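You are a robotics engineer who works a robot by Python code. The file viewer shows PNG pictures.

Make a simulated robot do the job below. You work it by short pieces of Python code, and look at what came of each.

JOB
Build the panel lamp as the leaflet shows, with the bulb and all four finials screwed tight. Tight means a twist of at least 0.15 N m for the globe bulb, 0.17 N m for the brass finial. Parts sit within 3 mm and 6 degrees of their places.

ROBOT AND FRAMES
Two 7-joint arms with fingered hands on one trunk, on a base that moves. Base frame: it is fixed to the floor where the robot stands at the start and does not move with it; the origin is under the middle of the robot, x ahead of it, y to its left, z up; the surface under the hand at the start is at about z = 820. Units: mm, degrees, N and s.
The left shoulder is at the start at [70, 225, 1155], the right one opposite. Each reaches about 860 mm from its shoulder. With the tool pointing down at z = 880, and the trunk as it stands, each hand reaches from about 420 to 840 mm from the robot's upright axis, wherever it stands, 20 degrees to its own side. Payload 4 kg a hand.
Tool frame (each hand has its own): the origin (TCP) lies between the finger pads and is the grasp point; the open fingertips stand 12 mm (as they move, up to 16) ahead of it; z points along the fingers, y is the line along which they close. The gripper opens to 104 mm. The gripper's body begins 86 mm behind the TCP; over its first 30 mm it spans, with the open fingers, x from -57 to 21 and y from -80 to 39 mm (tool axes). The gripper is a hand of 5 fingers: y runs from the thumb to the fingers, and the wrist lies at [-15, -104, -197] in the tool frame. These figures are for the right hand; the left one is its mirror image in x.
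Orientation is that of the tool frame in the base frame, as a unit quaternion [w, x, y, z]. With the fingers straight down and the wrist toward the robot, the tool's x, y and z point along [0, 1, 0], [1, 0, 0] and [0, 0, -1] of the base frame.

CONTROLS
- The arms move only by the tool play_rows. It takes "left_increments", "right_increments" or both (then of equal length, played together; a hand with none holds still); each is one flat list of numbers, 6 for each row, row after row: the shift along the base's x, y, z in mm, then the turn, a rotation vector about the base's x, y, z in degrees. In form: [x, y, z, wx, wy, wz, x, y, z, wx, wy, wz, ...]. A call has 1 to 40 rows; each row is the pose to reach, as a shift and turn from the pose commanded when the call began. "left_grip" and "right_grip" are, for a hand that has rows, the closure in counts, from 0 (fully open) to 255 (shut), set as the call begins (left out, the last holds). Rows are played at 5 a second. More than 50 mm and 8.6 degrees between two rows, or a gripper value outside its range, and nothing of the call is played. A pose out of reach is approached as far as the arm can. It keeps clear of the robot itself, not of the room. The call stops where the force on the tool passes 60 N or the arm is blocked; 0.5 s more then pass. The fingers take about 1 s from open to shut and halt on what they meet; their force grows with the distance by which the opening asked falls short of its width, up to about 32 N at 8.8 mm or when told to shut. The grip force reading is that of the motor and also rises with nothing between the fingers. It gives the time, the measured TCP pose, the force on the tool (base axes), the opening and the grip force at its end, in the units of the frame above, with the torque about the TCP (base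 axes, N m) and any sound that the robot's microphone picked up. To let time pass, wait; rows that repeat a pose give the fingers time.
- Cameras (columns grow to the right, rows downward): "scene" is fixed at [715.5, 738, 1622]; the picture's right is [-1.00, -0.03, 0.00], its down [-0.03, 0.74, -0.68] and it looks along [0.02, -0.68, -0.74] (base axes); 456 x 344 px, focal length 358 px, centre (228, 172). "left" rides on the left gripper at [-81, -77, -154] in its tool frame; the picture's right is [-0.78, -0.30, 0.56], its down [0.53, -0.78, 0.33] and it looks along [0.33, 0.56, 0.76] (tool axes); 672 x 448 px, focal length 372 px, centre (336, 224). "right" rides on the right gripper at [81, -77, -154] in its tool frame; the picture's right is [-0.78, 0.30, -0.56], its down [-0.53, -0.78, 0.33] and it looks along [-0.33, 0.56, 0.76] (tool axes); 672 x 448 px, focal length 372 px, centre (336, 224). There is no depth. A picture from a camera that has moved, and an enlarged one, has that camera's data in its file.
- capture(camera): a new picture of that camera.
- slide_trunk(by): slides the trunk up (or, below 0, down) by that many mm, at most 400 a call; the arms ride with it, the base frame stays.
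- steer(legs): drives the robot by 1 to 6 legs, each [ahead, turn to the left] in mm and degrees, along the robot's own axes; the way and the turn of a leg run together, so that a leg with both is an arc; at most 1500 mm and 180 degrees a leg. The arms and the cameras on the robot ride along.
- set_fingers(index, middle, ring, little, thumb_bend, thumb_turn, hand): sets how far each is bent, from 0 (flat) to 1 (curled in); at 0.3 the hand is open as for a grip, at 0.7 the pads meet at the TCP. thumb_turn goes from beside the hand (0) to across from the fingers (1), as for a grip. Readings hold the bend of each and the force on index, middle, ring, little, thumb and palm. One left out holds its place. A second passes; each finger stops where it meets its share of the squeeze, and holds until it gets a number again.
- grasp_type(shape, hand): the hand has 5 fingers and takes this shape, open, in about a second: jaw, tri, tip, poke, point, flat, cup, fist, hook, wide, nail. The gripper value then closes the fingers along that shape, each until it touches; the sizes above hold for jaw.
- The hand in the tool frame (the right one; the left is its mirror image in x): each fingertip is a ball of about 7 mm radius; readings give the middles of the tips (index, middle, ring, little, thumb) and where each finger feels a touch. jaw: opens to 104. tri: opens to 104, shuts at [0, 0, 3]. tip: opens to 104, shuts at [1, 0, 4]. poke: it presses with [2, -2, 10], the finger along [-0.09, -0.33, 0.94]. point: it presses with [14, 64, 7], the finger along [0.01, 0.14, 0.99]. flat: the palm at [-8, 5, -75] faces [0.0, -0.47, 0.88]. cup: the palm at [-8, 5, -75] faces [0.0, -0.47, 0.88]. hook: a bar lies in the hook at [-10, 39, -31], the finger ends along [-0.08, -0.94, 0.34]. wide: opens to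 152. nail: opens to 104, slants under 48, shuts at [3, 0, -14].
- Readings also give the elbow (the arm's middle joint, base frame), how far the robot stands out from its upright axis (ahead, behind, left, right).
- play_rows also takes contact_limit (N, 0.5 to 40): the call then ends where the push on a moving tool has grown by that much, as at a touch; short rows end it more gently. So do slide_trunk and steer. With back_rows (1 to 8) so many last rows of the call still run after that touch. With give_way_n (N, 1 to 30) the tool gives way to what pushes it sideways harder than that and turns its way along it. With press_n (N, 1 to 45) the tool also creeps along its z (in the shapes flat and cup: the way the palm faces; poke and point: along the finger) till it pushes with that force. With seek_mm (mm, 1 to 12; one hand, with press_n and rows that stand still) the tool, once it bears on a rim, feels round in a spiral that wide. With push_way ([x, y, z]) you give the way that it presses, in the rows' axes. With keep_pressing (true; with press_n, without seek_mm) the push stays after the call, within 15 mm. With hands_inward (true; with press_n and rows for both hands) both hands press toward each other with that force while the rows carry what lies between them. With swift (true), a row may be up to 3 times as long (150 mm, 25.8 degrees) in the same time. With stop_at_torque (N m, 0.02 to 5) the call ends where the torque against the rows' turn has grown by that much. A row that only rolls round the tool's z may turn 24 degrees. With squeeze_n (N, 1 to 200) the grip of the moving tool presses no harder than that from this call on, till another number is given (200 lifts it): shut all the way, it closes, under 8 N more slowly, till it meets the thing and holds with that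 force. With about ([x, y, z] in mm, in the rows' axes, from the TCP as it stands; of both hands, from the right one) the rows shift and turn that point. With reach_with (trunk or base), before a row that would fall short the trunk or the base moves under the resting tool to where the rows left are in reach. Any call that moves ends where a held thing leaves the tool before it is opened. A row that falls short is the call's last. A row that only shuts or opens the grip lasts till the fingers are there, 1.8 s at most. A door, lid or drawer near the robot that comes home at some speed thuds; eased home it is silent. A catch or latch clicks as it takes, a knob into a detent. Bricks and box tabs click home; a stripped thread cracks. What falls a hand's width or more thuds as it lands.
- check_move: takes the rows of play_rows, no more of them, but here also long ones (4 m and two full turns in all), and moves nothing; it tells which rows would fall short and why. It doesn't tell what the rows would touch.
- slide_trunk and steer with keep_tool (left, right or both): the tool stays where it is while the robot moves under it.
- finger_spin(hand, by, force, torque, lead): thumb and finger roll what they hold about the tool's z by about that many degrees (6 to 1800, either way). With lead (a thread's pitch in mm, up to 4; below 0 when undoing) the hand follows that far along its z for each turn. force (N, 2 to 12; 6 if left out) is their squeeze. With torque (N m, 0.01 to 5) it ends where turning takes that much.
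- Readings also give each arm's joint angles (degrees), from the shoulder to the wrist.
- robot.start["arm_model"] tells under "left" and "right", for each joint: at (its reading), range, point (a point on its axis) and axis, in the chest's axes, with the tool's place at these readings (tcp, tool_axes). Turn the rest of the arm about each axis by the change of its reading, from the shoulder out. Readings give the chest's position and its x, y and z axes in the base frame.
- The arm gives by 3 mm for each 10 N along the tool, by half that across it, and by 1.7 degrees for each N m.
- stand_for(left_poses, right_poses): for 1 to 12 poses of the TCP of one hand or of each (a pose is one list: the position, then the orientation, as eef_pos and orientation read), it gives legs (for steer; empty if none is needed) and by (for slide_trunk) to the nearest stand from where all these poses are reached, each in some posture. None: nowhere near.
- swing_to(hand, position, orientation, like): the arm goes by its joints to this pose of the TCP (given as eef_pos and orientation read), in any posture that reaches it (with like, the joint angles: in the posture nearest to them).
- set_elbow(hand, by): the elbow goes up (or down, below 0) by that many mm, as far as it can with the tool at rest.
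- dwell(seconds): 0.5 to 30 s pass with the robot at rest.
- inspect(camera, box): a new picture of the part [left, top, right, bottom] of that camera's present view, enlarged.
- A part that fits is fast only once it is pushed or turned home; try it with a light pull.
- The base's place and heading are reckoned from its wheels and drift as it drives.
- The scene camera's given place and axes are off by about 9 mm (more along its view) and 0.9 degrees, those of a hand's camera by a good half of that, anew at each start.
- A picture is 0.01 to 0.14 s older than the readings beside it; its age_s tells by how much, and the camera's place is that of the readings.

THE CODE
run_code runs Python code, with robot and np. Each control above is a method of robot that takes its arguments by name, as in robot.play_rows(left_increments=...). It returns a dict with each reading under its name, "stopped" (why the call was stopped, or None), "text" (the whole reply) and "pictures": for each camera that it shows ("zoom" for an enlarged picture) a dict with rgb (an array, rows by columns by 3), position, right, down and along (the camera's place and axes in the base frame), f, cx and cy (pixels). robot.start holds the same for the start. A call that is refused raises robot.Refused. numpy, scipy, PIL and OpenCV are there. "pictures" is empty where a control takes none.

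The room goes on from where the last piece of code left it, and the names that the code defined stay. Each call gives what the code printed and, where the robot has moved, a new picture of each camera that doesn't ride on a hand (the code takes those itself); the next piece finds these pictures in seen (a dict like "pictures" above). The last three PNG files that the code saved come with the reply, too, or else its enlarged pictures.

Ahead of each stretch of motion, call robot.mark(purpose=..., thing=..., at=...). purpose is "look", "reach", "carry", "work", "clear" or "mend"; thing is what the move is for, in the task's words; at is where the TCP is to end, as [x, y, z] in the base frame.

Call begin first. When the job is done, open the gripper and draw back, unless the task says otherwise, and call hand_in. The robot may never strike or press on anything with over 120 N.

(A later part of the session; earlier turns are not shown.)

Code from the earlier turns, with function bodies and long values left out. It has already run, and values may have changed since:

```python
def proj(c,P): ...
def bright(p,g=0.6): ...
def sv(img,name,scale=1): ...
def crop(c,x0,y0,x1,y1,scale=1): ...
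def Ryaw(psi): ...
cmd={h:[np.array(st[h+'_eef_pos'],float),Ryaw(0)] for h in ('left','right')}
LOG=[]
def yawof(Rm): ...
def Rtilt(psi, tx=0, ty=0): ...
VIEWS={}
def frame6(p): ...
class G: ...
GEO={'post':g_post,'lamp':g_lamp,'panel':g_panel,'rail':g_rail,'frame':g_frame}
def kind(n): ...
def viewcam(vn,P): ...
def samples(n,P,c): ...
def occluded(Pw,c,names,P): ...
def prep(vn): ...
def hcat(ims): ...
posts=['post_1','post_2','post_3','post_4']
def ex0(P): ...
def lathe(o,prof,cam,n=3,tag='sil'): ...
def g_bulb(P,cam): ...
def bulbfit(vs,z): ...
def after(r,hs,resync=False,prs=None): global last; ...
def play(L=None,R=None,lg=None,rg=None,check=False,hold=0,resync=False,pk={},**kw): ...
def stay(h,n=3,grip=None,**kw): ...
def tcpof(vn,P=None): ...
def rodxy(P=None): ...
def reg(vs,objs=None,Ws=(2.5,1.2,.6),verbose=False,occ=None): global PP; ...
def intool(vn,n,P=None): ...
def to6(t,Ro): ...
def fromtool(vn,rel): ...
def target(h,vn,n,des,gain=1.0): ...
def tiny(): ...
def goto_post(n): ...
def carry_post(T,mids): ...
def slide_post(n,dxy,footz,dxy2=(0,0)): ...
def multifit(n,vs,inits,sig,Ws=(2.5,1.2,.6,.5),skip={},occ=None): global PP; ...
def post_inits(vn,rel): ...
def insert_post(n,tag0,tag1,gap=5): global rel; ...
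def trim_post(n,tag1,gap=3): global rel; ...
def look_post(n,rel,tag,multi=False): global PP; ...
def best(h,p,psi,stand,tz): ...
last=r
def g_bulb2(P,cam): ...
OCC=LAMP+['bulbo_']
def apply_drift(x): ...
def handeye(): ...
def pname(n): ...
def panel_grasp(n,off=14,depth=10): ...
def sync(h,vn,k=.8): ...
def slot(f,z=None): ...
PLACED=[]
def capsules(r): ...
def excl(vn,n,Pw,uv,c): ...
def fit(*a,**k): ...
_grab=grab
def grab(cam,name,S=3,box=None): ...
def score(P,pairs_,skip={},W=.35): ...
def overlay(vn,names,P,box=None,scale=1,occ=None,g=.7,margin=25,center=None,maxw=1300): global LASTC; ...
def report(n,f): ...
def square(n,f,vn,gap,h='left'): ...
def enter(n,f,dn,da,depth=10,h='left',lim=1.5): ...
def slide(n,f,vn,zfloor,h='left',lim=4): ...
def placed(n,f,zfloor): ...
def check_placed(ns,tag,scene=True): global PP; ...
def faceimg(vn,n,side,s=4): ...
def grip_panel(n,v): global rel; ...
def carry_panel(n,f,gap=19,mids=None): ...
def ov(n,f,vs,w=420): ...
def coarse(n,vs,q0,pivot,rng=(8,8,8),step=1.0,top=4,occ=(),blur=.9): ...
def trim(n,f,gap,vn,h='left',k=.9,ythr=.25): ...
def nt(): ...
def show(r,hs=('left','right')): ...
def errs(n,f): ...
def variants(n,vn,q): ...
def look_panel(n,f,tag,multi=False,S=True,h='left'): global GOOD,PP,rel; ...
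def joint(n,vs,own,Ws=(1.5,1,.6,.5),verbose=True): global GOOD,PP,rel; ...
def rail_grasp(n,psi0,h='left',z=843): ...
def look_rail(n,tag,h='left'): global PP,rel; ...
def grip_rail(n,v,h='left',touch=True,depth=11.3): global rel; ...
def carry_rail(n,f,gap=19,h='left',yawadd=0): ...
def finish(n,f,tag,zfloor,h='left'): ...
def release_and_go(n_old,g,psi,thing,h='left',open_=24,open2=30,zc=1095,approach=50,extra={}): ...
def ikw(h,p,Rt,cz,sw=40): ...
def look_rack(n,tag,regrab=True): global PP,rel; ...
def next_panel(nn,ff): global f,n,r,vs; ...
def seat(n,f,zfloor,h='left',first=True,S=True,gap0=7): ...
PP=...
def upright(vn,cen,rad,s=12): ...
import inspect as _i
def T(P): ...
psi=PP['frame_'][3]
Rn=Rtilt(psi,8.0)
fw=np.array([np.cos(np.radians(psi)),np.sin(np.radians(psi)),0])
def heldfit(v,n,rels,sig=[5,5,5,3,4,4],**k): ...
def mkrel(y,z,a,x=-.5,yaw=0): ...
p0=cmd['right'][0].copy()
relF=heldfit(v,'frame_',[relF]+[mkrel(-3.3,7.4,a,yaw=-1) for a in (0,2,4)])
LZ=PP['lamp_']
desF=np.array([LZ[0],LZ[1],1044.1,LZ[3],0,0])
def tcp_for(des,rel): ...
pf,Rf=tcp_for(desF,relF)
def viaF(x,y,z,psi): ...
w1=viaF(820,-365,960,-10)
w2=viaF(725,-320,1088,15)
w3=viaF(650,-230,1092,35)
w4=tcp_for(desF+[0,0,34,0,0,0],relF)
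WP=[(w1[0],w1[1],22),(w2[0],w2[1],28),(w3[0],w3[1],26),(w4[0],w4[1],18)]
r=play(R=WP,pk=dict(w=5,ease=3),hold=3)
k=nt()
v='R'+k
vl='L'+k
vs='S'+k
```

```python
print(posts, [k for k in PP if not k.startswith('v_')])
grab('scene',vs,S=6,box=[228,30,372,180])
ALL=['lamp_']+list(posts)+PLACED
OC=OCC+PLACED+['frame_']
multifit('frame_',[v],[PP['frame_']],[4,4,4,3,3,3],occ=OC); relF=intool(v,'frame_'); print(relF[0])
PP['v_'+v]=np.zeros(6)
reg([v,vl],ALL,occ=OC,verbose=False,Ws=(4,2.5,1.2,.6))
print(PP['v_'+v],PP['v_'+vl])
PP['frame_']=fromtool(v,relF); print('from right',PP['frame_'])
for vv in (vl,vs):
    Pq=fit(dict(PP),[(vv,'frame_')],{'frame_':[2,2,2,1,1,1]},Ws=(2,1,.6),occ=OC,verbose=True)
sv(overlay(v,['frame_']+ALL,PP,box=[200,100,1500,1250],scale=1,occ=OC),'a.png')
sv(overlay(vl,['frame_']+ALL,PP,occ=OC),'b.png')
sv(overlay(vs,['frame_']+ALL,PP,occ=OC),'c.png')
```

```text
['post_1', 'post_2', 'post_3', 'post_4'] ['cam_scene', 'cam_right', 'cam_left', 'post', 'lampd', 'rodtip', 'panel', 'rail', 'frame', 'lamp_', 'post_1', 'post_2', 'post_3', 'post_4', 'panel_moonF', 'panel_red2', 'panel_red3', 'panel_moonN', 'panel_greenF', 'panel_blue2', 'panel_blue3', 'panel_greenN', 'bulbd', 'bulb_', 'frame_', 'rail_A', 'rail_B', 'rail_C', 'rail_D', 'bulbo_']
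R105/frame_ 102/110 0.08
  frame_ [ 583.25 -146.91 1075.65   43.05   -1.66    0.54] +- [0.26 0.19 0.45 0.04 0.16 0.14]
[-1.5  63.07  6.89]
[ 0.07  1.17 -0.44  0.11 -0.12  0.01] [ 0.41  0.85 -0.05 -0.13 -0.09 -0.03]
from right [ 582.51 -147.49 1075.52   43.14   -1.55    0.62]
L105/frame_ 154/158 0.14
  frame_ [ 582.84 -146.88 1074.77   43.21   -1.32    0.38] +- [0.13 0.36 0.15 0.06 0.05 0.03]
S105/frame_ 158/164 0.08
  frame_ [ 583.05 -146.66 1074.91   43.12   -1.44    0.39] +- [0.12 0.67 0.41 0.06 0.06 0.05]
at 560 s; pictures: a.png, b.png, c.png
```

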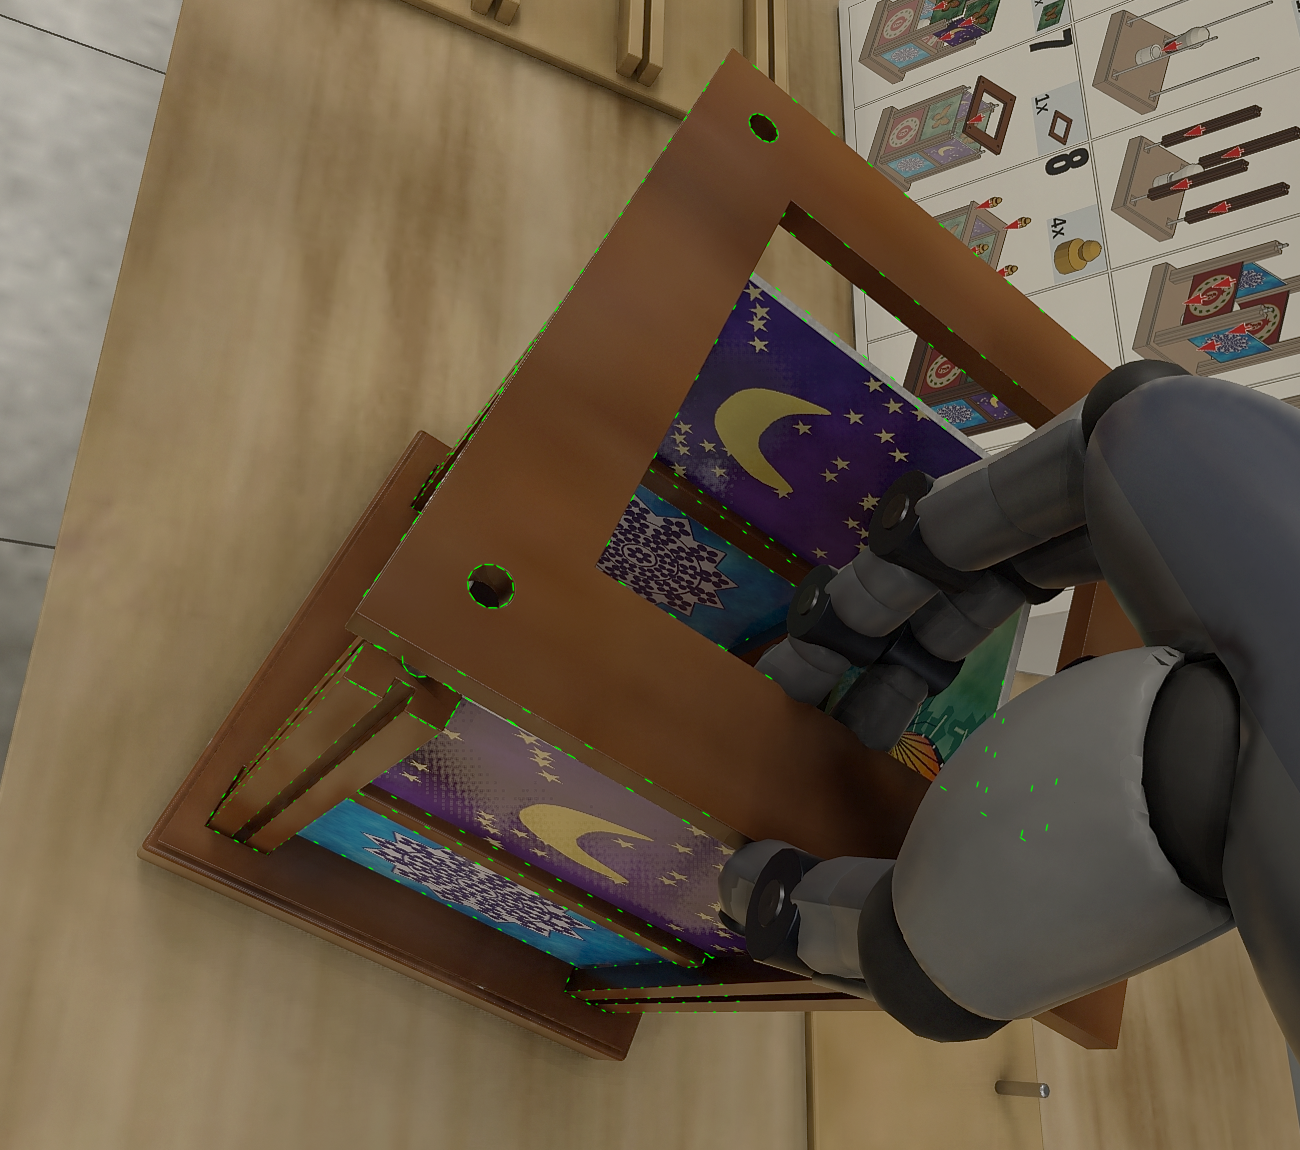

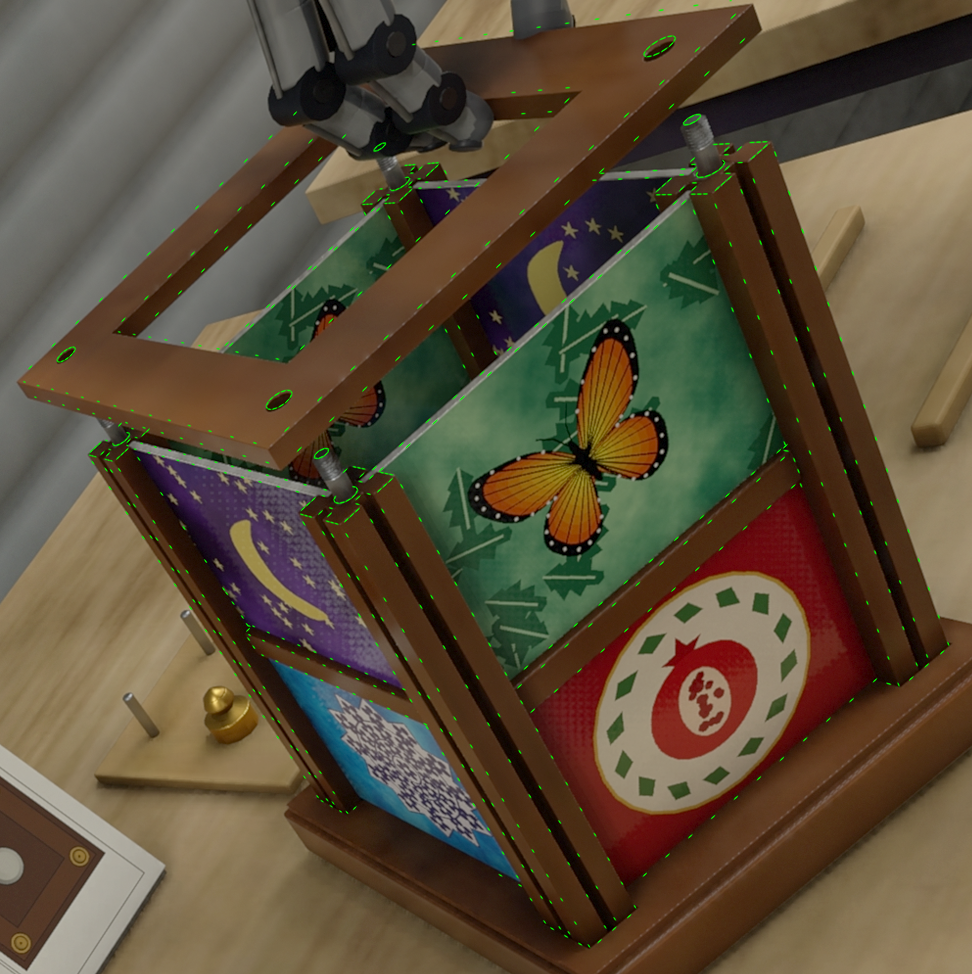

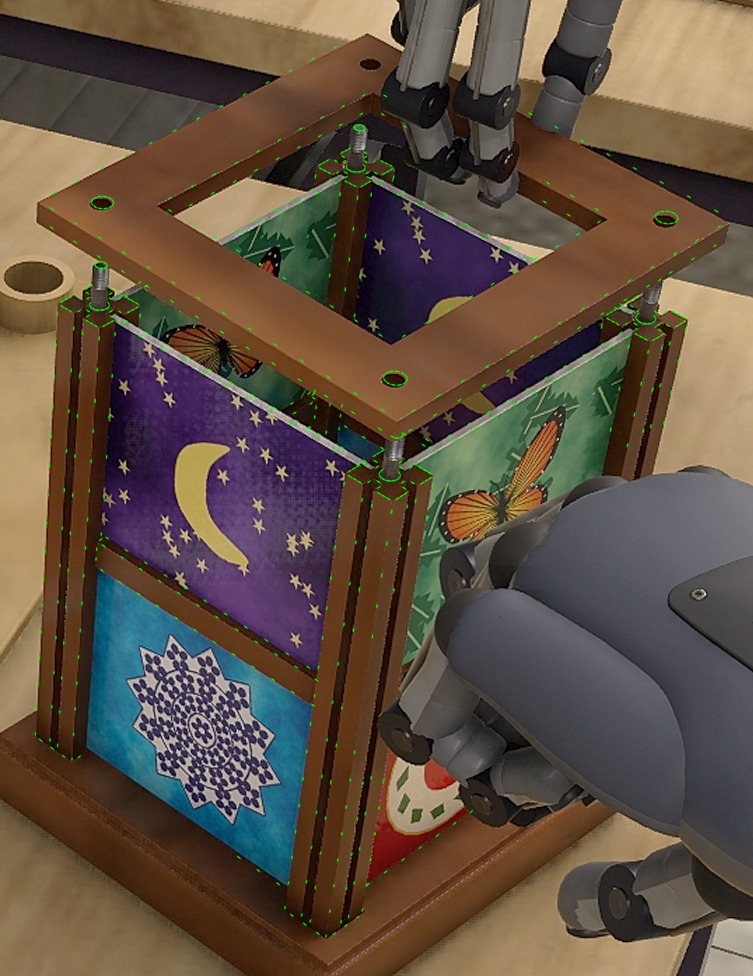

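```python
def jointF(k):
    global PP
    vv=['R'+k,'L'+k,'S'+k]
    PP=fit(PP,[(x,'frame_') for x in vv],{'frame_':[2,2,2,1,1,1]},Ws=(1.5,.8,.5),occ=OC,verbose=True)
    t,Ro=frame6(PP['frame_']); rods=np.array(rodxy())[:,:2]
    for sx in (-1,1):
        for sy in (-1,1):
            h=t+Ro@[sx*65.05,sy*65.05,0]; d=h[:2]-rods; j=np.argmin(np.linalg.norm(d,axis=1)); print('rod',rods[j].round(0),'err',d[j].round(2),'z',h[2].round(1))
def lookF():
    global v,relF,k
    k=nt(); v='R'+k
    grab('right',v); grab('left','L'+k,S=4,box=[336,0,672,300]); grab('scene','S'+k,S=6,box=[228,30,372,180])
    PP['frame_']=fromtool(v,relF)
    multifit('frame_',[v],[PP['frame_']],[3,3,3,2,2,2],occ=OC); relF=intool(v,'frame_'); print('rel',relF[0])
    reg([v,'L'+k],ALL,occ=OC,Ws=(4,2.5,1.2,.6))
    PP['frame_']=fromtool(v,relF); print('from right',PP['frame_'])
    jointF(k)
jointF(k)
pn,Rn=target('right',v,'frame_',desF+[0,0,20,0,0,0]); print(pn-cmd['right'][0])
r=play(R=[(pn,Rn,4)],hold=3,pk=dict(w=1,ease=1))
lookF(); tiny()
```

```text
R105/frame_ 102/109 0.09; L105/frame_ 157/159 0.16; S105/frame_ 159/164 0.12
  frame_ [ 582.98 -147.09 1074.68   43.14   -1.38    0.39] +- [0.03 0.03 0.03 0.03 0.03 0.02]
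Traceback (most recent call last):
  File "code136", line 18, in <module>
    jointF(k)
    ~~~~~~^^^
  File "code136", line 5, in jointF
    t,Ro=frame6(PP['frame_']); rods=np.array(rodxy())[:,:2]
                                    ~~~~~~~~~~~~~~~~~^^^^^^
IndexError: too many indices for array: array is 0-dimensional, but 2 were indexed
at 560 s; pictures: none, as the robot has not moved
```

```python
print(rodxy())
def jointF(k):
    global PP
    vv=['R'+k,'L'+k,'S'+k]
    PP=fit(PP,[(x,'frame_') for x in vv],{'frame_':[2,2,2,1,1,1]},Ws=(1.5,.8,.5),occ=OC,verbose=True)
    t,Ro=frame6(PP['frame_']); RD=rodxy(); nm=list(RD); rods=np.array([RD[n][:2] for n in nm])
    for sx in (-1,1):
        for sy in (-1,1):
            h=t+Ro@[sx*65.05,sy*65.05,0]; d=h[:2]-rods; j=np.argmin(np.linalg.norm(d,axis=1)); print('rod',nm[j],'err',d[j].round(2),'z',h[2].round(1))
jointF(k)
pn,Rn=target('right',v,'frame_',desF+[0,0,20,0,0,0]); print(pn-cmd['right'][0])
r=play(R=[(pn,Rn,4)],hold=3,pk=dict(w=1,ease=1))
lookF(); tiny()
```

```text
{'far': array([ 673.86, -147.51, 1059.78]), 'left': array([ 582.73,  -54.62, 1059.89]), 'near': array([ 489.84, -145.75, 1059.96]), 'right': array([ 580.97, -238.64, 1059.85])}
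R105/frame_ 102/109 0.09; L105/frame_ 157/159 0.16; S105/frame_ 159/164 0.13
  frame_ [ 582.98 -147.09 1074.67   43.14   -1.37    0.39] +- [0.03 0.03 0.03 0.03 0.03 0.02]
rod right err [-0.97 -0.38] z 1076.9
rod near err [1.19 1.65] z 1075.2
rod far err [ 1.06 -2.57] z 1074.1
rod left err [ 3.22 -0.55] z 1072.4
[ -0.4   -0.78 -11.92]
right: [ 536.1 -190.6 1071.2] yaw 45.0 F [0.0, -0.9, -0.9] T [-0.05, 0.04, 0.0] open 18.5 ff [8.8, 6.3, 0.0, 0.0, 15.3, 0.0] elbow [318.0, -455.3, 1072.7]
R106/frame_ 103/110 0.09
  frame_ [ 581.73 -146.14 1063.75   45.68   -0.11    0.58] +- [0.26 0.21 0.46 0.04 0.16 0.14]
rel [-0.34 62.84  6.98]
from right [ 580.98 -146.21 1063.97   45.77   -0.06    0.57]
R106/frame_ 102/109 0.10; L106/frame_ 154/159 0.13; S106/frame_ 166/168 0.12
  frame_ [ 581.47 -145.85 1063.3    45.78    0.08    0.41] +- [0.03 0.04 0.03 0.03 0.02 0.02]
rod right err [1.76 0.81] z 1063.2
rod near err [-0.35 -1.35] z 1064.0
rod far err [-0.4   2.92] z 1062.6
rod left err [-2.51  0.76] z 1063.4
at 561 s; pictures: scene, a.png
```

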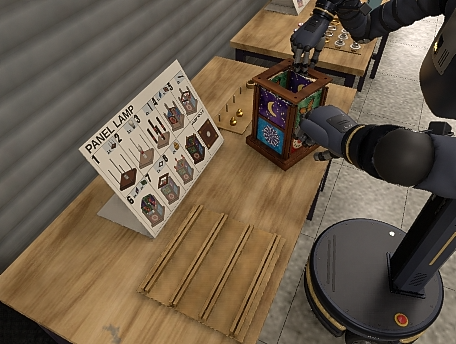

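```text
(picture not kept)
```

```python
pn,Rn=target('right',v,'frame_',desF+[0,0,18.5,0.15,0,0]); print(pn-cmd['right'][0])
r=play(R=[(pn,Rn,1)],hold=3,pk=dict(w=.35,ease=1))
lookF(); tiny()
```

```text
[-0.79  0.21 -0.96]
right: [ 534.3 -190.9 1070.5] yaw 43.6 F [0.4, -0.3, -0.5] T [-0.03, 0.02, 0.0] open 18.5 ff [8.8, 6.5, 0.1, 0.1, 15.4, 0.0] elbow [315.0, -455.4, 1071.2]
R107/frame_ 104/111 0.10
  frame_ [ 580.17 -146.73 1062.71   44.31   -0.06    0.36] +- [0.27 0.21 0.46 0.04 0.16 0.14]
rel [-0.31 62.79  6.9 ]
from right [ 579.96 -146.21 1063.19   44.47    0.06    0.31]
R107/frame_ 103/110 0.08; L107/frame_ 150/159 0.11; S107/frame_ 162/169 0.12
  frame_ [ 580.47 -145.87 1062.49   44.49    0.25    0.1 ] +- [0.03 0.04 0.03 0.03 0.02 0.02]
rod right err [-1.32  0.78] z 1062.1
rod near err [-1.36  0.7 ] z 1062.7
rod far err [-1.39  0.82] z 1062.3
rod left err [-1.43  0.74] z 1062.9
at 563 s; pictures: scene, a.png
```

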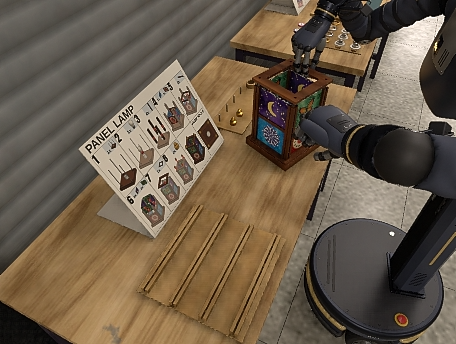

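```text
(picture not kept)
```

```python
p0=cmd['right'][0].copy()
r=play(R=[(p0+[1.37,-0.76,-0.6],None,.8),(p0+[1.37,-0.76,-6],None,1.5)],hold=2,pk=dict(ease=1),contact_limit=3)
print(r['stopped'],r['right_mean force'])
lookF()
sv(overlay('S'+k,['frame_'],PP,occ=OC),'a.png'); sv(overlay(v,['frame_'],PP,box=[400,100,1200,900],scale=1.2,occ=OC),'b.png')
```

```text
right: [ 536.  -189.6 1064.3] yaw 43.6 F [0.0, -0.7, -0.3] T [-0.06, 0.0, 0.02] open 18.5 ff [8.8, 6.4, 0.0, 0.0, 15.2, 0.0] elbow [312.1, -454.1, 1070.5]
None [-0.04, 0.2, -0.75]
R108/frame_ 103/108 0.09
  frame_ [ 583.65 -148.39 1057.2    44.29   -0.04    0.18] +- [0.26 0.2  0.44 0.04 0.16 0.14]
rel [-0.36 62.86  7.15]
from right [ 582.38 -146.66 1056.11   44.34    0.01    0.35]
R108/frame_ 102/110 0.17; L108/frame_ 152/158 0.18; S108/frame_ 159/165 0.11
  frame_ [ 582.38 -146.75 1056.41   44.34    0.01    0.14] +- [0.03 0.04 0.03 0.03 0.03 0.02]
rod right err [ 0.35 -0.1 ] z 1056.4
rod near err [0.55 0.06] z 1056.6
rod far err [ 0.51 -0.3 ] z 1056.2
rod left err [ 0.7  -0.14] z 1056.4
at 565 s; pictures: scene, a.png, b.png
```

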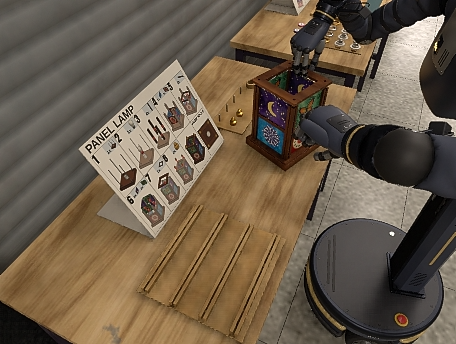

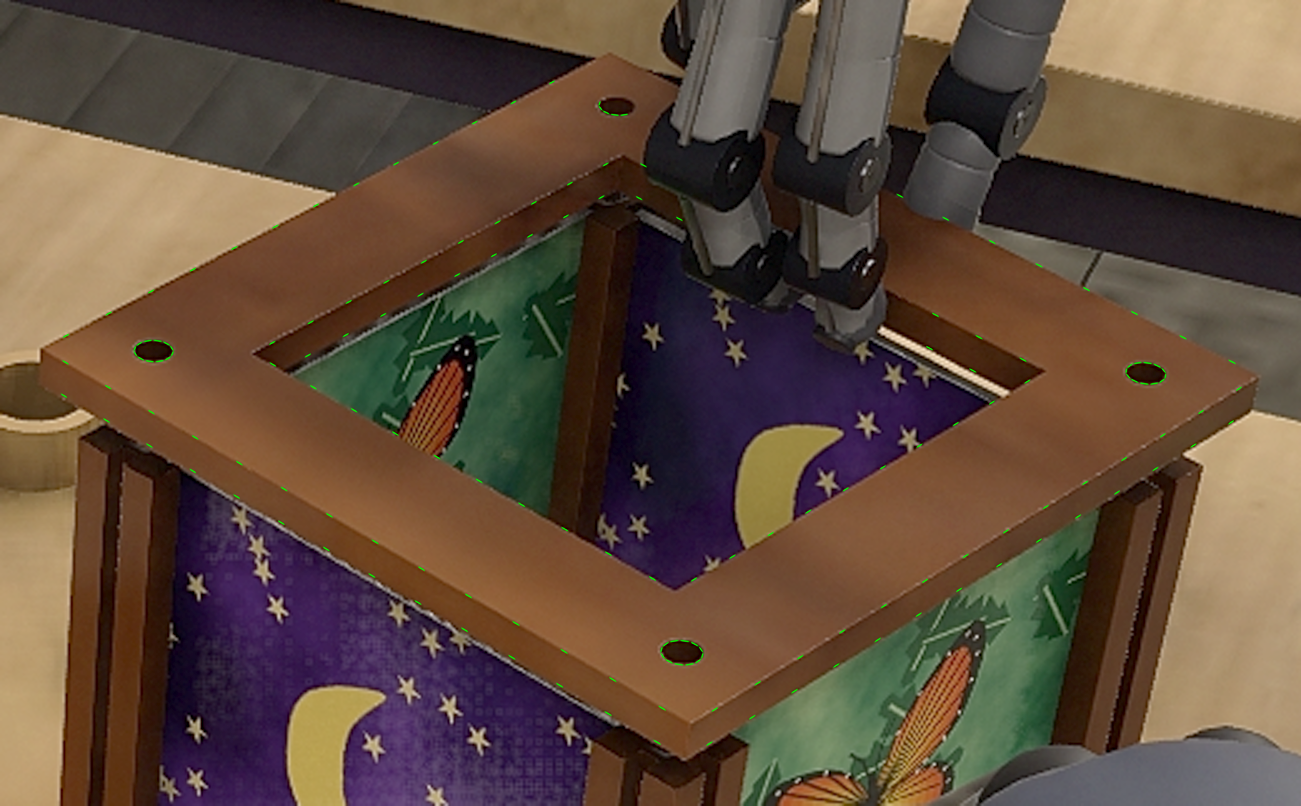

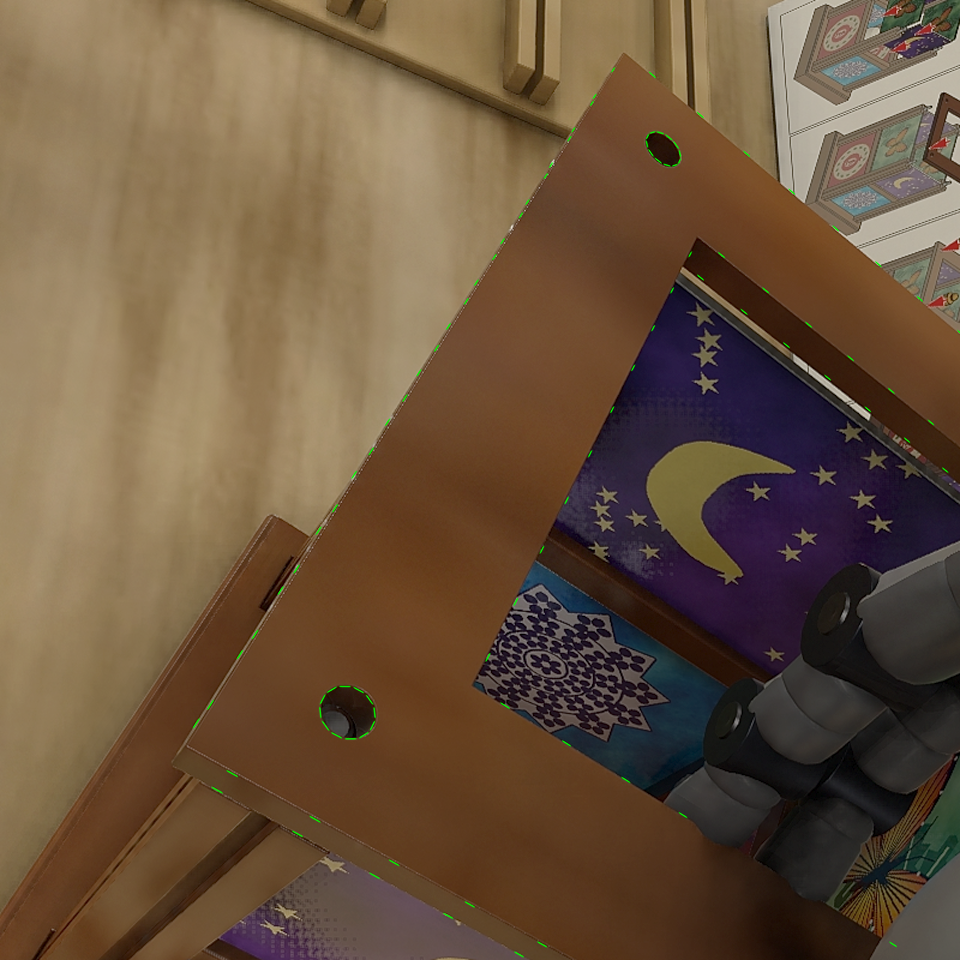

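```python
p0=cmd['right'][0].copy()
r=play(R=[(p0+[-.5,0.1,-13.2],None,2.0)],hold=2,pk=dict(ease=1),contact_limit=3)
print(r['stopped'],r.get('right_mean force'))
lookF()
sv(overlay('S'+k,['frame_'],PP,occ=OC),'a.png')
```

```text
right: [ 535.4 -191.3 1053. ] yaw 43.6 F [-0.1, 0.1, 0.9] T [-0.08, 0.08, 0.03] open 18.4 ff [8.7, 6.9, 0.0, 0.1, 15.6, 0.1] elbow [300.1, -455.2, 1065.1]
   t 567.8 STOP stopped in row 10 (right hand): the force on the tool changed by as much as was asked; the 
stopped in row 10 (right hand): the force on the tool changed by as much as was asked; the commanded pose now lies on the row's line, as far along as the tool got [-0.51, -0.11, 1.9]
R109/frame_ 90/101 0.08
  frame_ [ 582.51 -147.72 1045.69   44.34   -0.08    0.07] +- [0.26 0.2  0.44 0.06 0.16 0.15]
rel [-0.58 62.81  7.31]
from right [ 581.75 -147.41 1045.24   44.46   -0.08    0.08]
R109/frame_ 92/103 0.09; L109/frame_ 138/148 0.15; S109/frame_ 147/157 0.11
  frame_ [ 581.98 -147.26 1044.93   44.53   -0.      0.05] +- [0.03 0.04 0.03 0.03 0.03 0.03]
rod right err [ 0.25 -0.62] z 1044.9
rod near err [ 0.15 -0.75] z 1045.0
rod far err [ 0.12 -0.52] z 1044.8
rod left err [ 0.01 -0.65] z 1044.9
at 568 s; pictures: scene, a.png
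```

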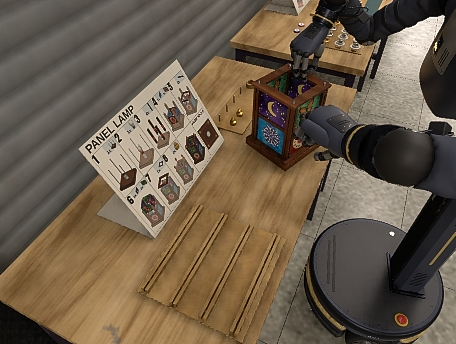

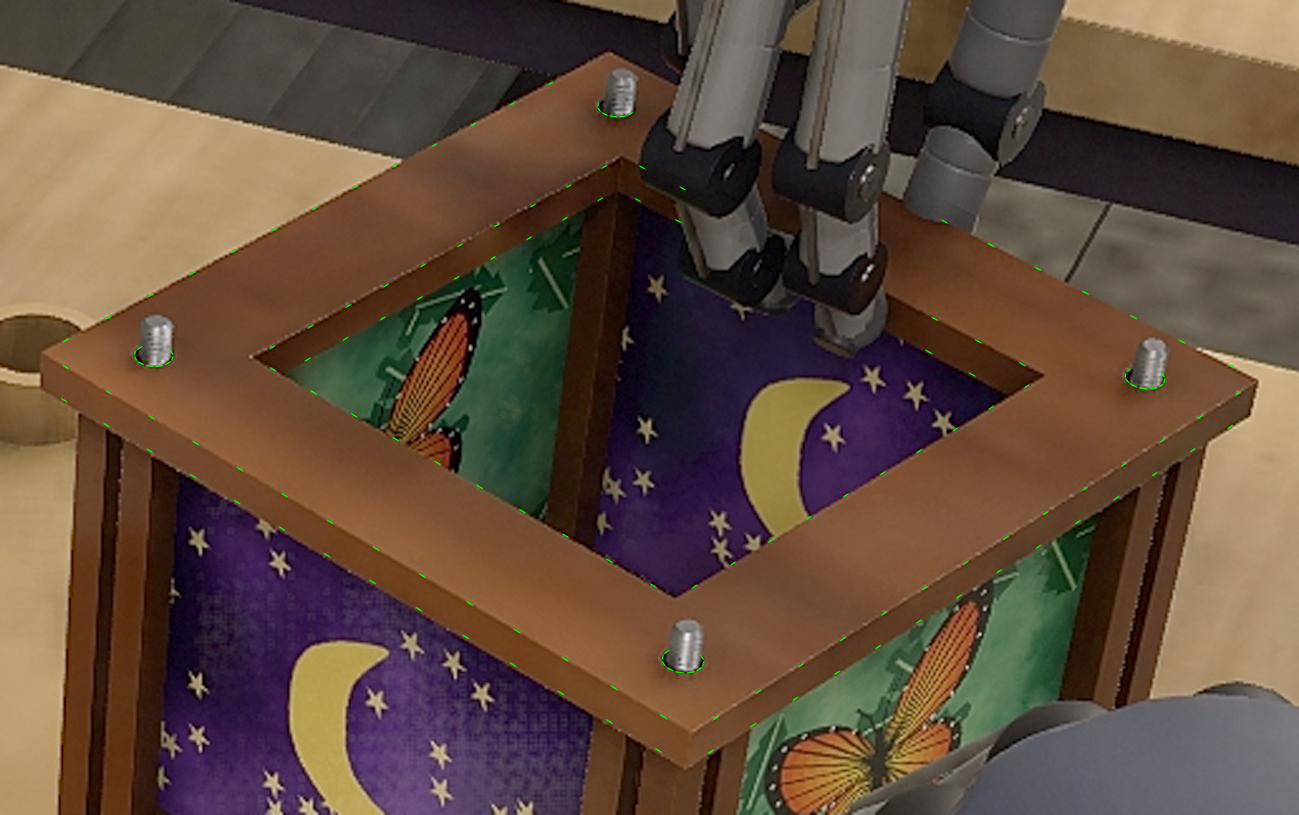

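```python
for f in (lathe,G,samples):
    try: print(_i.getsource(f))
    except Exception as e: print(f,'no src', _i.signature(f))
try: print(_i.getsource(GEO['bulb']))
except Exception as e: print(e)
print(GEO.keys(), PP['bulbd'])
for l in LOG:
    if 'roll' in l.get('text',''): print(l['t'], [x for x in l['text'].split('\n') if 'roll' in x or 'stop' in x])
cz=robot.inspect(camera='scene',box=[222,100,252,126])['pictures']['zoom']
print(cz['rgb'].shape); sv(bright(cz,.8),'a.png',scale=2)
c=viewcam('R104',PP); sv(bright(crop(c,60,980,720,1344,2),.7),'b.png')
```

```text
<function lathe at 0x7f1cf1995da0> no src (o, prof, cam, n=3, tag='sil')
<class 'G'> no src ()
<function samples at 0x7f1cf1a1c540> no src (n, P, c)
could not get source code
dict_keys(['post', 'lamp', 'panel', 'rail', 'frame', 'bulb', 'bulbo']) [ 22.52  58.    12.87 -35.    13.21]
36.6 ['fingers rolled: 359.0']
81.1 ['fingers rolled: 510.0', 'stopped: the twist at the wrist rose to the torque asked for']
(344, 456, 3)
at 568 s; pictures: a.png, b.png
```

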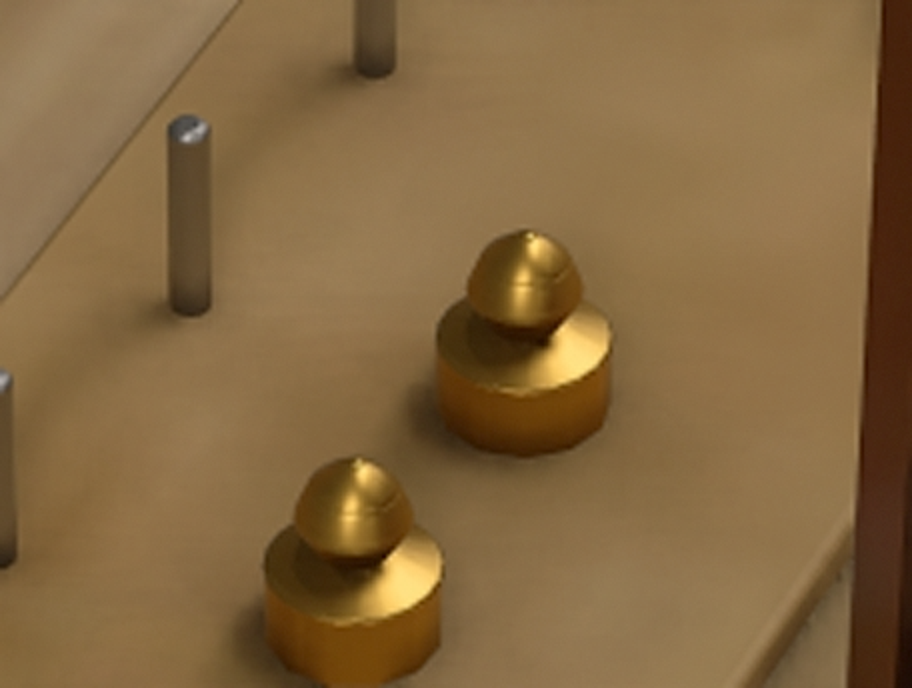

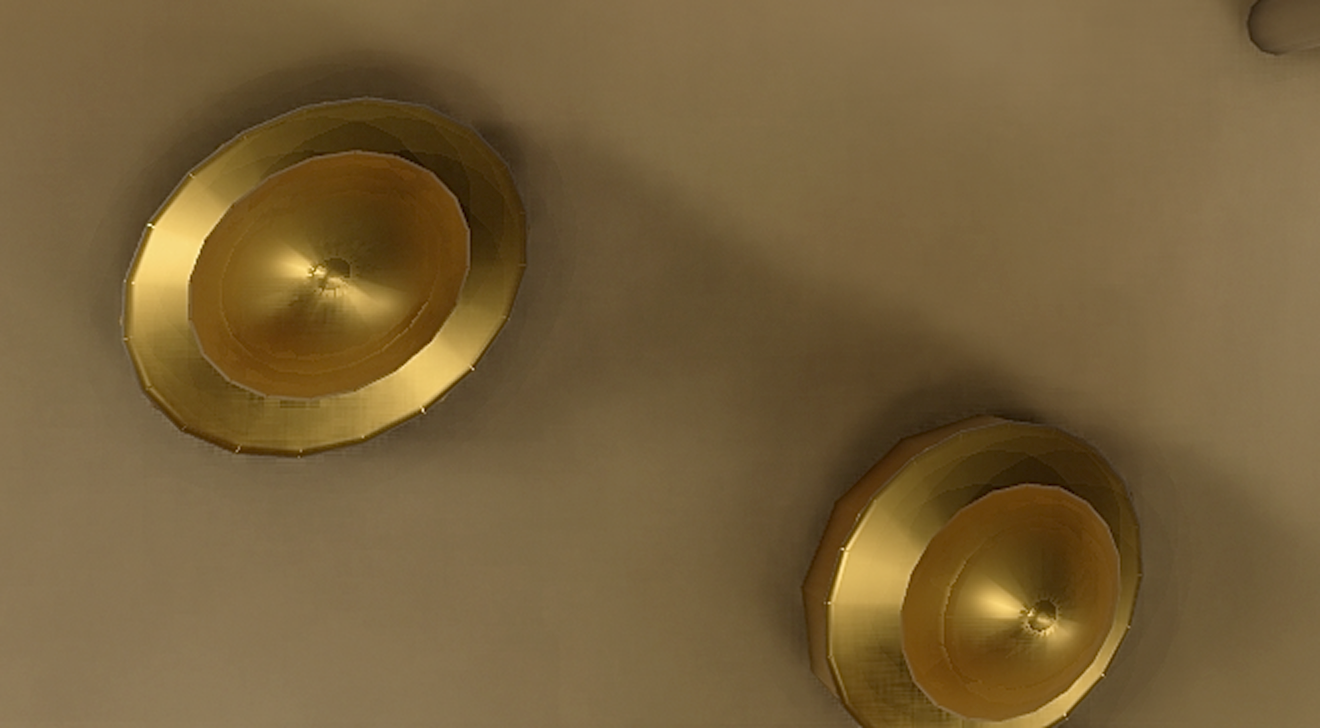

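```python
import dis,io
def dd(f):
    out=[]
    for ins in dis.get_instructions(f):
        if ins.opname.startswith(('LOAD_','STORE_')) and ins.argrepr: out.append(('=' if ins.opname.startswith('STORE') else '')+ins.argrepr.replace(' + NULL','').replace('|self',''))
        elif ins.opname in('BINARY_OP','COMPARE_OP'): out.append(ins.argrepr)
        elif ins.opname.startswith('CALL'): out.append('()')
        elif ins.opname.startswith('RETURN'): out.append('RET')
    return f.__name__+str(_i.signature(f))+': '+' '.join(out)
print(dd(GEO['bulb'])); print(dd(lathe)); print(dd(samples))
for n,m in vars(G).items():
    if callable(m): print(dd(m))
print(dd(GEO['frame'])); print(dd(excl)); print(dd(occluded))
tiny()
```

```text
g_bulb(P, cam): P 'bulbd' =R, zc =rc, zn =rn G () =o nrm cam () =d np linalg norm cam () =L circ d, R * R * L / d, R np sqrt 1 R, R * L / L / - () * 32 () =pts_ zip pts_ None -1 pts_ 1 None () =a, b nrm a, b + 2 d * R * R * L / - () R * np sqrt 1 R, R * L / L / - () * d, R * R * L / + =m o seg m, b a - 2 / - m, b a - 2 / + 1 m 2 -7 bool(>) 'globe' 'bad' () lathe o, rn zn R 0.93 * -10 cam 6 'neck' () o sil np zeros 2 () rc, zc 6 + zn 2 - cam 5 'cap' () o RET
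lathe(o, prof, cam, n=3, tag='sil'): np array cam () =cam np linalg norm cam None 2 () =L, cam None 2 L / =d np array d 1 d 0 () =e zip prof None -1 prof 1 None () =r0, z0 =r1, z1 z1, z0 - r1, r0 - =nz, nr nr, r0 * nz, cam 2 z0 - * - nr, L * 1e-09 + / =k abs k () 1 >= =bad np clip k -1 1 () =k (1, -1) =sg k, d * sg np sqrt 1 k, k * - () * e * + =u o seg list u r0 * () z0 + list u r1 * () z1 + n, bad 'bad' tag 0.2 () RET
samples(n, P, c): frame6 P, n () =t, Rm GEO kind n () P, Rm T c 'position' t - @ () =o np concatenate o p () Rm T @ t + np concatenate o t () Rm T @ o RET
__init__(s): s =p s =t s =id s =boxes s =cyl 0 s =n s =tag RET
seg(s, a, b, n=4, tag='', m=0.15): np array a float () =a np array b float () =b, n 1 bool(>) np linspace m 1 m - n () None None None np array 0.5 () =u s p append a, u b, a - * + () s t append np tile nrm b, a - () n 1 () () s id s n n * += =id s n 1 += =n s tag tag n * += =tag RET
circle(s, c, r, n=24, tag=''): np linspace 0 2 np pi * n False ('endpoint',) () 0.05 + =a s p append np array c () r np stack np cos a () np sin a () 0 a * 1 () * + () s t append np stack np sin a () np cos a () 0 a * 1 () () s id list s n np arange n () 4 * n // + () += =id s n 4 += =n s tag tag n * += =tag RET
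loop(s, pl, z, n=3, tag='', m=0.2): range len pl () () =i, s seg list pl, i () z + list pl, i 1 + len pl () % () z + n, tag m () RET
box(s, lo, hi): s boxes append np array lo float () np array hi float () () RET
sil(s, xy, r, z0, z1, cam, n=10, tag=''): np array cam None 2 () xy - =d np linalg norm d () =L, d L /= =d np array d 1 d 0 () =e min r, L / 0.99 () =k (1, -1) =sg np array xy () r, k d * sg np sqrt 1 k, k * - () * e * + * + =q, s seg list q () z0 + list q () z1 + n, tag 0.03 () RET
cylocc(s, xy, r, z0, z1): s cyl append np array xy float () r, z0 z1 () RET
g_frame(P, cam): P 'frame' =wo, wi =t, hr P 'lampd' 0 =sp G () =o (0, 'b') t 't' =z, tg o loop sq wo 2 / () z 14 tg 'o' + 0.04 () o loop sq wi 2 / () z 10 tg 'i' + 0.05 () sq sp 2 / () =c, o circle c 0 c 1 t hr 12 'h' () (1, -1) =sg sorted sg, wi * 2 / sg, wo * 2 / () =a, b o box a, wo 2 / 0 b, wo 2 / t () o box wo 2 / a 0 wo 2 / b, t () o RET
excl(vn, n, Pw, uv, c): VIEWS vn get 'caps' () =caps np zeros len Pw () bool () =o caps o RET c 'position' =O, Pw O - =d np linalg norm d 1 ('axis',) () =Ld, d Ld None None None / =d caps =a, b =rad min np linalg norm a, O - () np linalg norm b, O - () () rad 22 + bool(<) np linspace 0 1 max int np linalg norm b, a - () rad / 2 * () 2 () () =s a, s b, a - * + O - =q, d q @ =t, o t 0 > t, Ld rad 0.3 * + < & q, q @ t, t * - rad, rad * < & |= =o o RET
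occluded(Pw, c, names, P): np zeros len Pw () bool () =occ names =n frame6 P, n () =t, Rm Rm T c 'position' t - @ =o0 GEO kind n () P, o0 () =o, Pw t - Rm @ o0 - =d np where np abs d () 1e-09 < 1e-09 d () =d o boxes =lo, hi lo 0.08 + o0 - d / =a, hi 0.08 - o0 - d / =b np minimum a, b () max 1 () =t0 np maximum a, b () min 1 () =t1 occ, t0 t1 < t0 1 < & t1 0 > & |= =occ o cyl =xy =r =z0 =z1 o0 None 2 xy - =q d None None None 2 2 ** sum 1 () =A d None None None 2 q @ =B q q @ r 0.15 - 2 ** - =Cc B B * A Cc * - =D_ np sqrt np maximum D_ 0 () () =sD z0 0.1 + o0 2 - d None None 2 / =a z1 0.1 - o0 2 - d None None 2 / =b np maximum B sD - A / np minimum a, b () () =t0 np minimum B sD + A / np maximum a, b () () =t1 occ D_ 0 > t0 t1 < & t0 1 < & t1 0 > & |= =occ occ RET
at 568 s; pictures: a.png
```

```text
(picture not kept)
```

```python
def g_fin(P,cam):
    R,h1,ra,za,r2,z2,H=P['find']; o=G()
    o.circle([0,0,h1],R,24,'top'); o.circle([0,0,0],R,24,'b')
    if np.linalg.norm(cam[:2])>R*2.5: o.sil(np.zeros(2),R,0.5,h1-.5,cam,5,'sil')
    el=np.degrees(np.arctan2(cam[2]-za,np.linalg.norm(cam[:2])))
    if el>62: o.circle([0,0,za],ra,20,'ac')
    else:
        lathe(o,[(ra,za),(r2,z2),(1.0,H)],cam,3,'ac')
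    o.cylocc([0,0],R,0,h1); o.cylocc([0,0],ra*.98,za-1.5,za+1.5); o.cylocc([0,0],(ra+r2)/2,za,z2); o.cylocc([0,0],r2*.7,h1,H-2)
    return o
GEO['fin']=g_fin
PP['find']=np.array([11.,11.,7.,19.,5.,24.,28.])
for n,xy in zip('1234',[(749,-241),(728,-290),(670,-392),(648,-431)]): PP['fin_'+n]=np.array([*xy,827.3,0,0,0.])
grab('scene','Sf',S=12,box=[215,85,265,135])
print(VIEWS['Sf']['rgb'].shape)
ims=[overlay(vv,['fin_1','fin_2'],PP,maxw=700) for vv in ('Sf','R104','L109')]
sv(hcat(ims),'a.png')
```

```text
(600, 600, 3)
at 568 s; pictures: a.png
```

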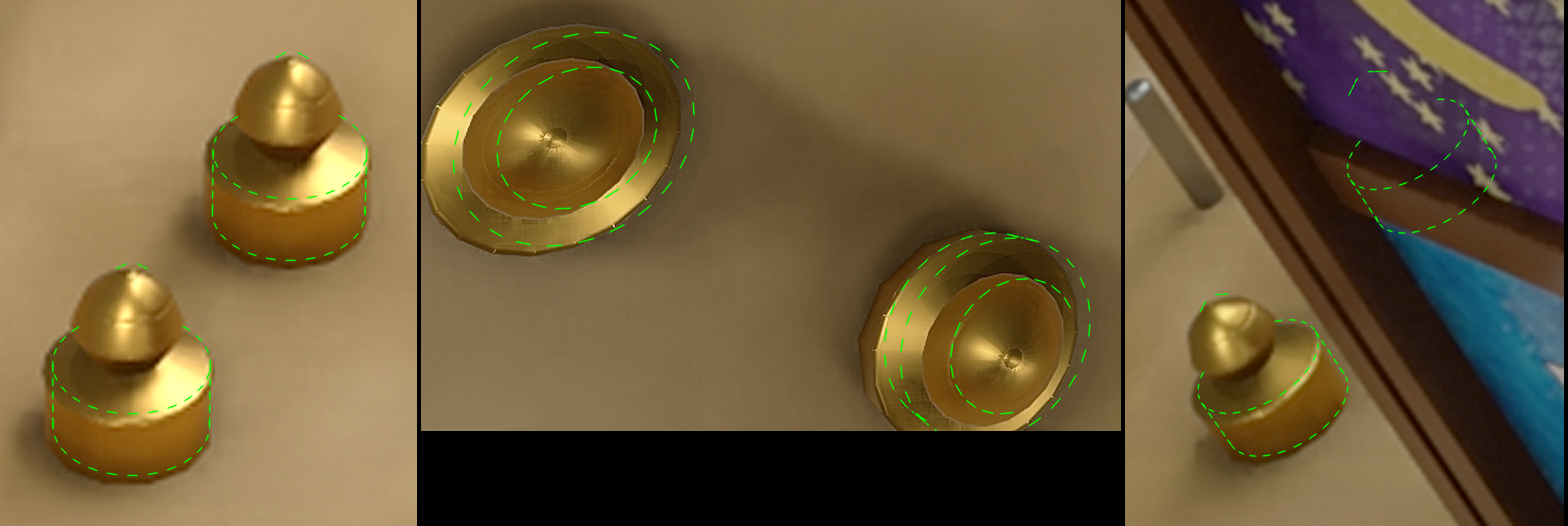

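```python
def g_fin(P,cam):
    R,h1,ra,za,r2,z2,H=P['find']; o=G()
    o.circle([0,0,h1],R,24,'top'); o.circle([0,0,0],R,24,'b')
    if np.linalg.norm(cam[:2])>R*2.5: o.sil(np.zeros(2),R,0.5,h1-.5,cam,5,'sil')
    el=np.degrees(np.arctan2(cam[2]-za,np.linalg.norm(cam[:2])))
    if el>62: o.circle([0,0,za],ra,20,'ac')
    else: lathe(o,[(ra,za),(r2,z2),(1.0,H)],cam,4,'ac')
    o.cylocc([0,0],R,0,h1); o.cylocc([0,0],ra*.97,za-1.,za+.3); o.cylocc([0,0],r2*.9,za-3,z2); o.cylocc([0,0],r2*.45,h1,H-3)
    return o
GEO['fin']=g_fin
PP['find']=np.array([11.8,10.5,7.7,19.,5.5,24.,28.])
PP['fin_1'][:2]=[749.3,-240];PP['fin_2'][:2]=[728.3,-289.5]
for vv in ('R104','R103'): PP['v_'+vv]=np.array([0,0,0,0,0,0.])
prs=[('Sf','fin_1'),('Sf','fin_2'),('L109','fin_1'),('R104','fin_1'),('R104','fin_2'),('R103','fin_2')]
fr={'fin_1':[3,3,1,0,0,0],'fin_2':[3,3,1,0,0,0],'v_R104':[2,2,1,.1,.1,.1],'v_R103':[2,2,1,.1,.1,.1]}
PP=fit(PP,prs,fr,Ws=(3,2,1.2),verbose=False,occ=['fin_1','fin_2'])
PP=fit(PP,prs,dict(fr,find=[1,1,1,1,1,1,1]),Ws=(1.2,.8,.5,.4),occ=['fin_1','fin_2'])
ims=[overlay(vv,['fin_1','fin_2'],PP,maxw=700) for vv in ('Sf','R104','L109')]
sv(hcat(ims),'a.png')
```

```text
Sf/fin_1 54/58 0.10; Sf/fin_2 54/58 0.09; L109/fin_1 54/58 0.15; R104/fin_1 44/44 0.06; R104/fin_2 53/54 0.07; R103/fin_2 65/66 0.08
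  fin_1 [ 749.56 -240.06  826.88    0.      0.      0.  ] +- [0.04 0.16 0.15]
  fin_2 [ 728.41 -288.94  827.      0.      0.      0.  ] +- [0.04 0.24 0.2 ]
  v_R104 [-0.45 -0.73 -0.27  0.02 -0.02 -0.02] +- [0.41 0.34 0.4  0.08 0.09 0.09]
  v_R103 [-0.63 -0.68 -0.39 -0.01 -0.01 -0.  ] +- [0.38 0.36 0.45 0.09 0.09 0.1 ]
  find [11.57 11.2   7.89 19.18  5.99 23.78 27.99] +- [0.03 0.11 0.03 0.18 0.18 0.3  0.2 ]
at 568 s; pictures: a.png
```

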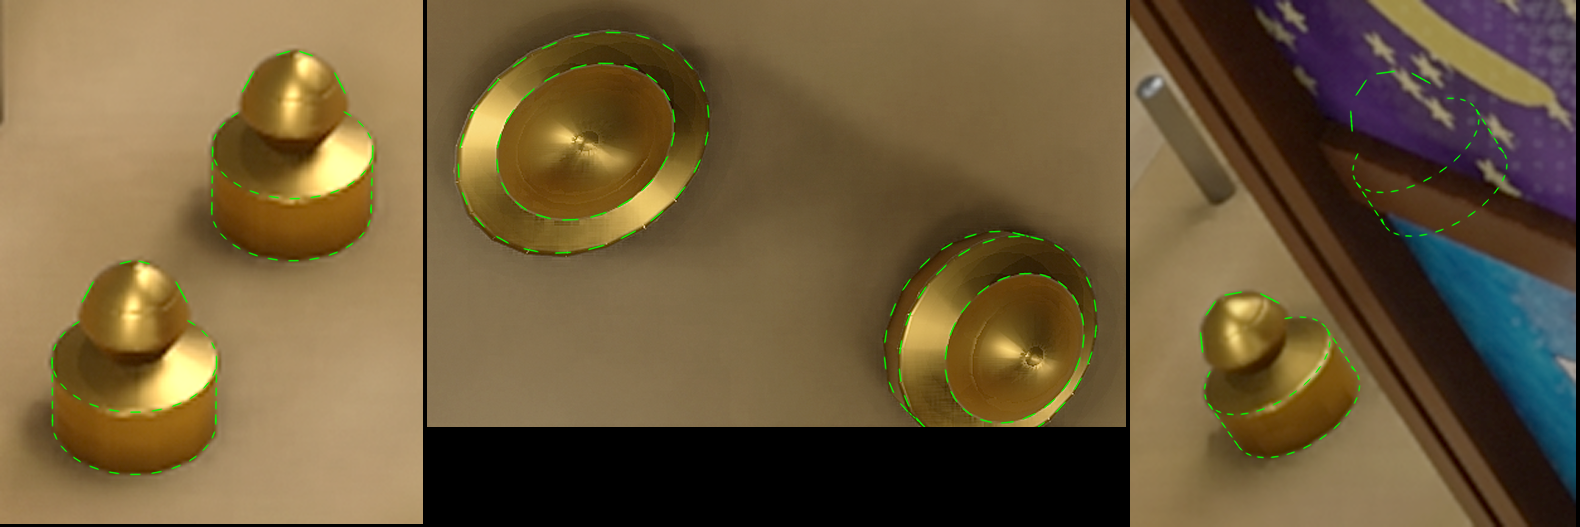

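```python
RD=rodxy()
def mg(p,psi,cz):
    r=ikw('right',p,Ryaw(psi),cz); return '  -' if r is None else '%3d'%r[1]
psis=[-20,0,20,40,60,75,90,110]
print(' '*14,psis)
for cz in (1290,1360):
    for n in ('fin_1','fin_2','fin_3','fin_4'):
        print(cz,n,'  ',[mg([*PP[n][:2],841],a,cz) for a in psis])
    for n in RD: print(cz,'%-6s'%n,' ',[mg([*RD[n][:2],1085],a,cz) for a in psis])
cl=viewcam('L109',PP); uv=proj(cl,RD['left']-[0,0,4]); 
u0=uv[0]/4+336; v0=uv[1]/4; print(u0,v0)
cz_=robot.inspect(camera='left',box=[u0-15,v0-10,u0+15,v0+10])['pictures']['zoom']; print(cz_['f'],np.linalg.norm(RD['left']-cz_['position']))
sv(bright(cz_,.7),'a.png',scale=1.5)
```

```text
[-20, 0, 20, 40, 60, 75, 90, 110]
1290 fin_1    [' 38', ' 41', ' 42', ' 41', ' 39', ' 35', '  -', '  -']
1290 fin_2    [' 43', ' 46', ' 46', ' 46', ' 44', ' 39', ' 23', '  -']
1290 fin_3    [' 50', ' 53', ' 54', ' 48', ' 38', ' 31', ' 24', ' 11']
1290 fin_4    [' 51', ' 55', ' 53', ' 45', ' 35', ' 28', ' 21', ' 15']
1290 far      ['  0', ' 10', ' 19', ' 24', ' 24', ' 22', ' 17', '  8']
1290 left     ['-15', ' -4', '  7', ' 16', ' 21', ' 21', ' 19', ' 13']
1290 near     ['-26', '-13', ' -3', '  1', '  6', ' 12', ' 13', '  7']
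1290 right    [' -6', '  5', ' 14', ' 19', ' 18', ' 15', ' 10', '  1']
1360 fin_1    [' 35', ' 37', ' 38', ' 37', ' 30', '  -', '  -', '  -']
1360 fin_2    [' 40', ' 42', ' 43', ' 42', ' 36', '  -', '  -', '  -']
1360 fin_3    [' 49', ' 50', ' 50', ' 50', ' 44', ' 30', '  -', '  -']
1360 fin_4    [' 51', ' 52', ' 52', ' 52', ' 43', ' 29', '  -', '  -']
1360 far      ['  9', ' 19', ' 28', ' 32', ' 31', ' 27', ' 22', ' 12']
1360 left     [' -5', '  6', ' 17', ' 25', ' 29', ' 28', ' 25', ' 17']
1360 near     ['-12', '  0', '  0', '  3', '  9', ' 14', ' 18', ' 11']
1360 right    ['  5', ' 14', ' 16', ' 22', ' 24', ' 20', ' 14', '  5']
493.32454086863606 118.54503209913955
5948.3 455.5505801412491
at 568 s; pictures: a.png
```

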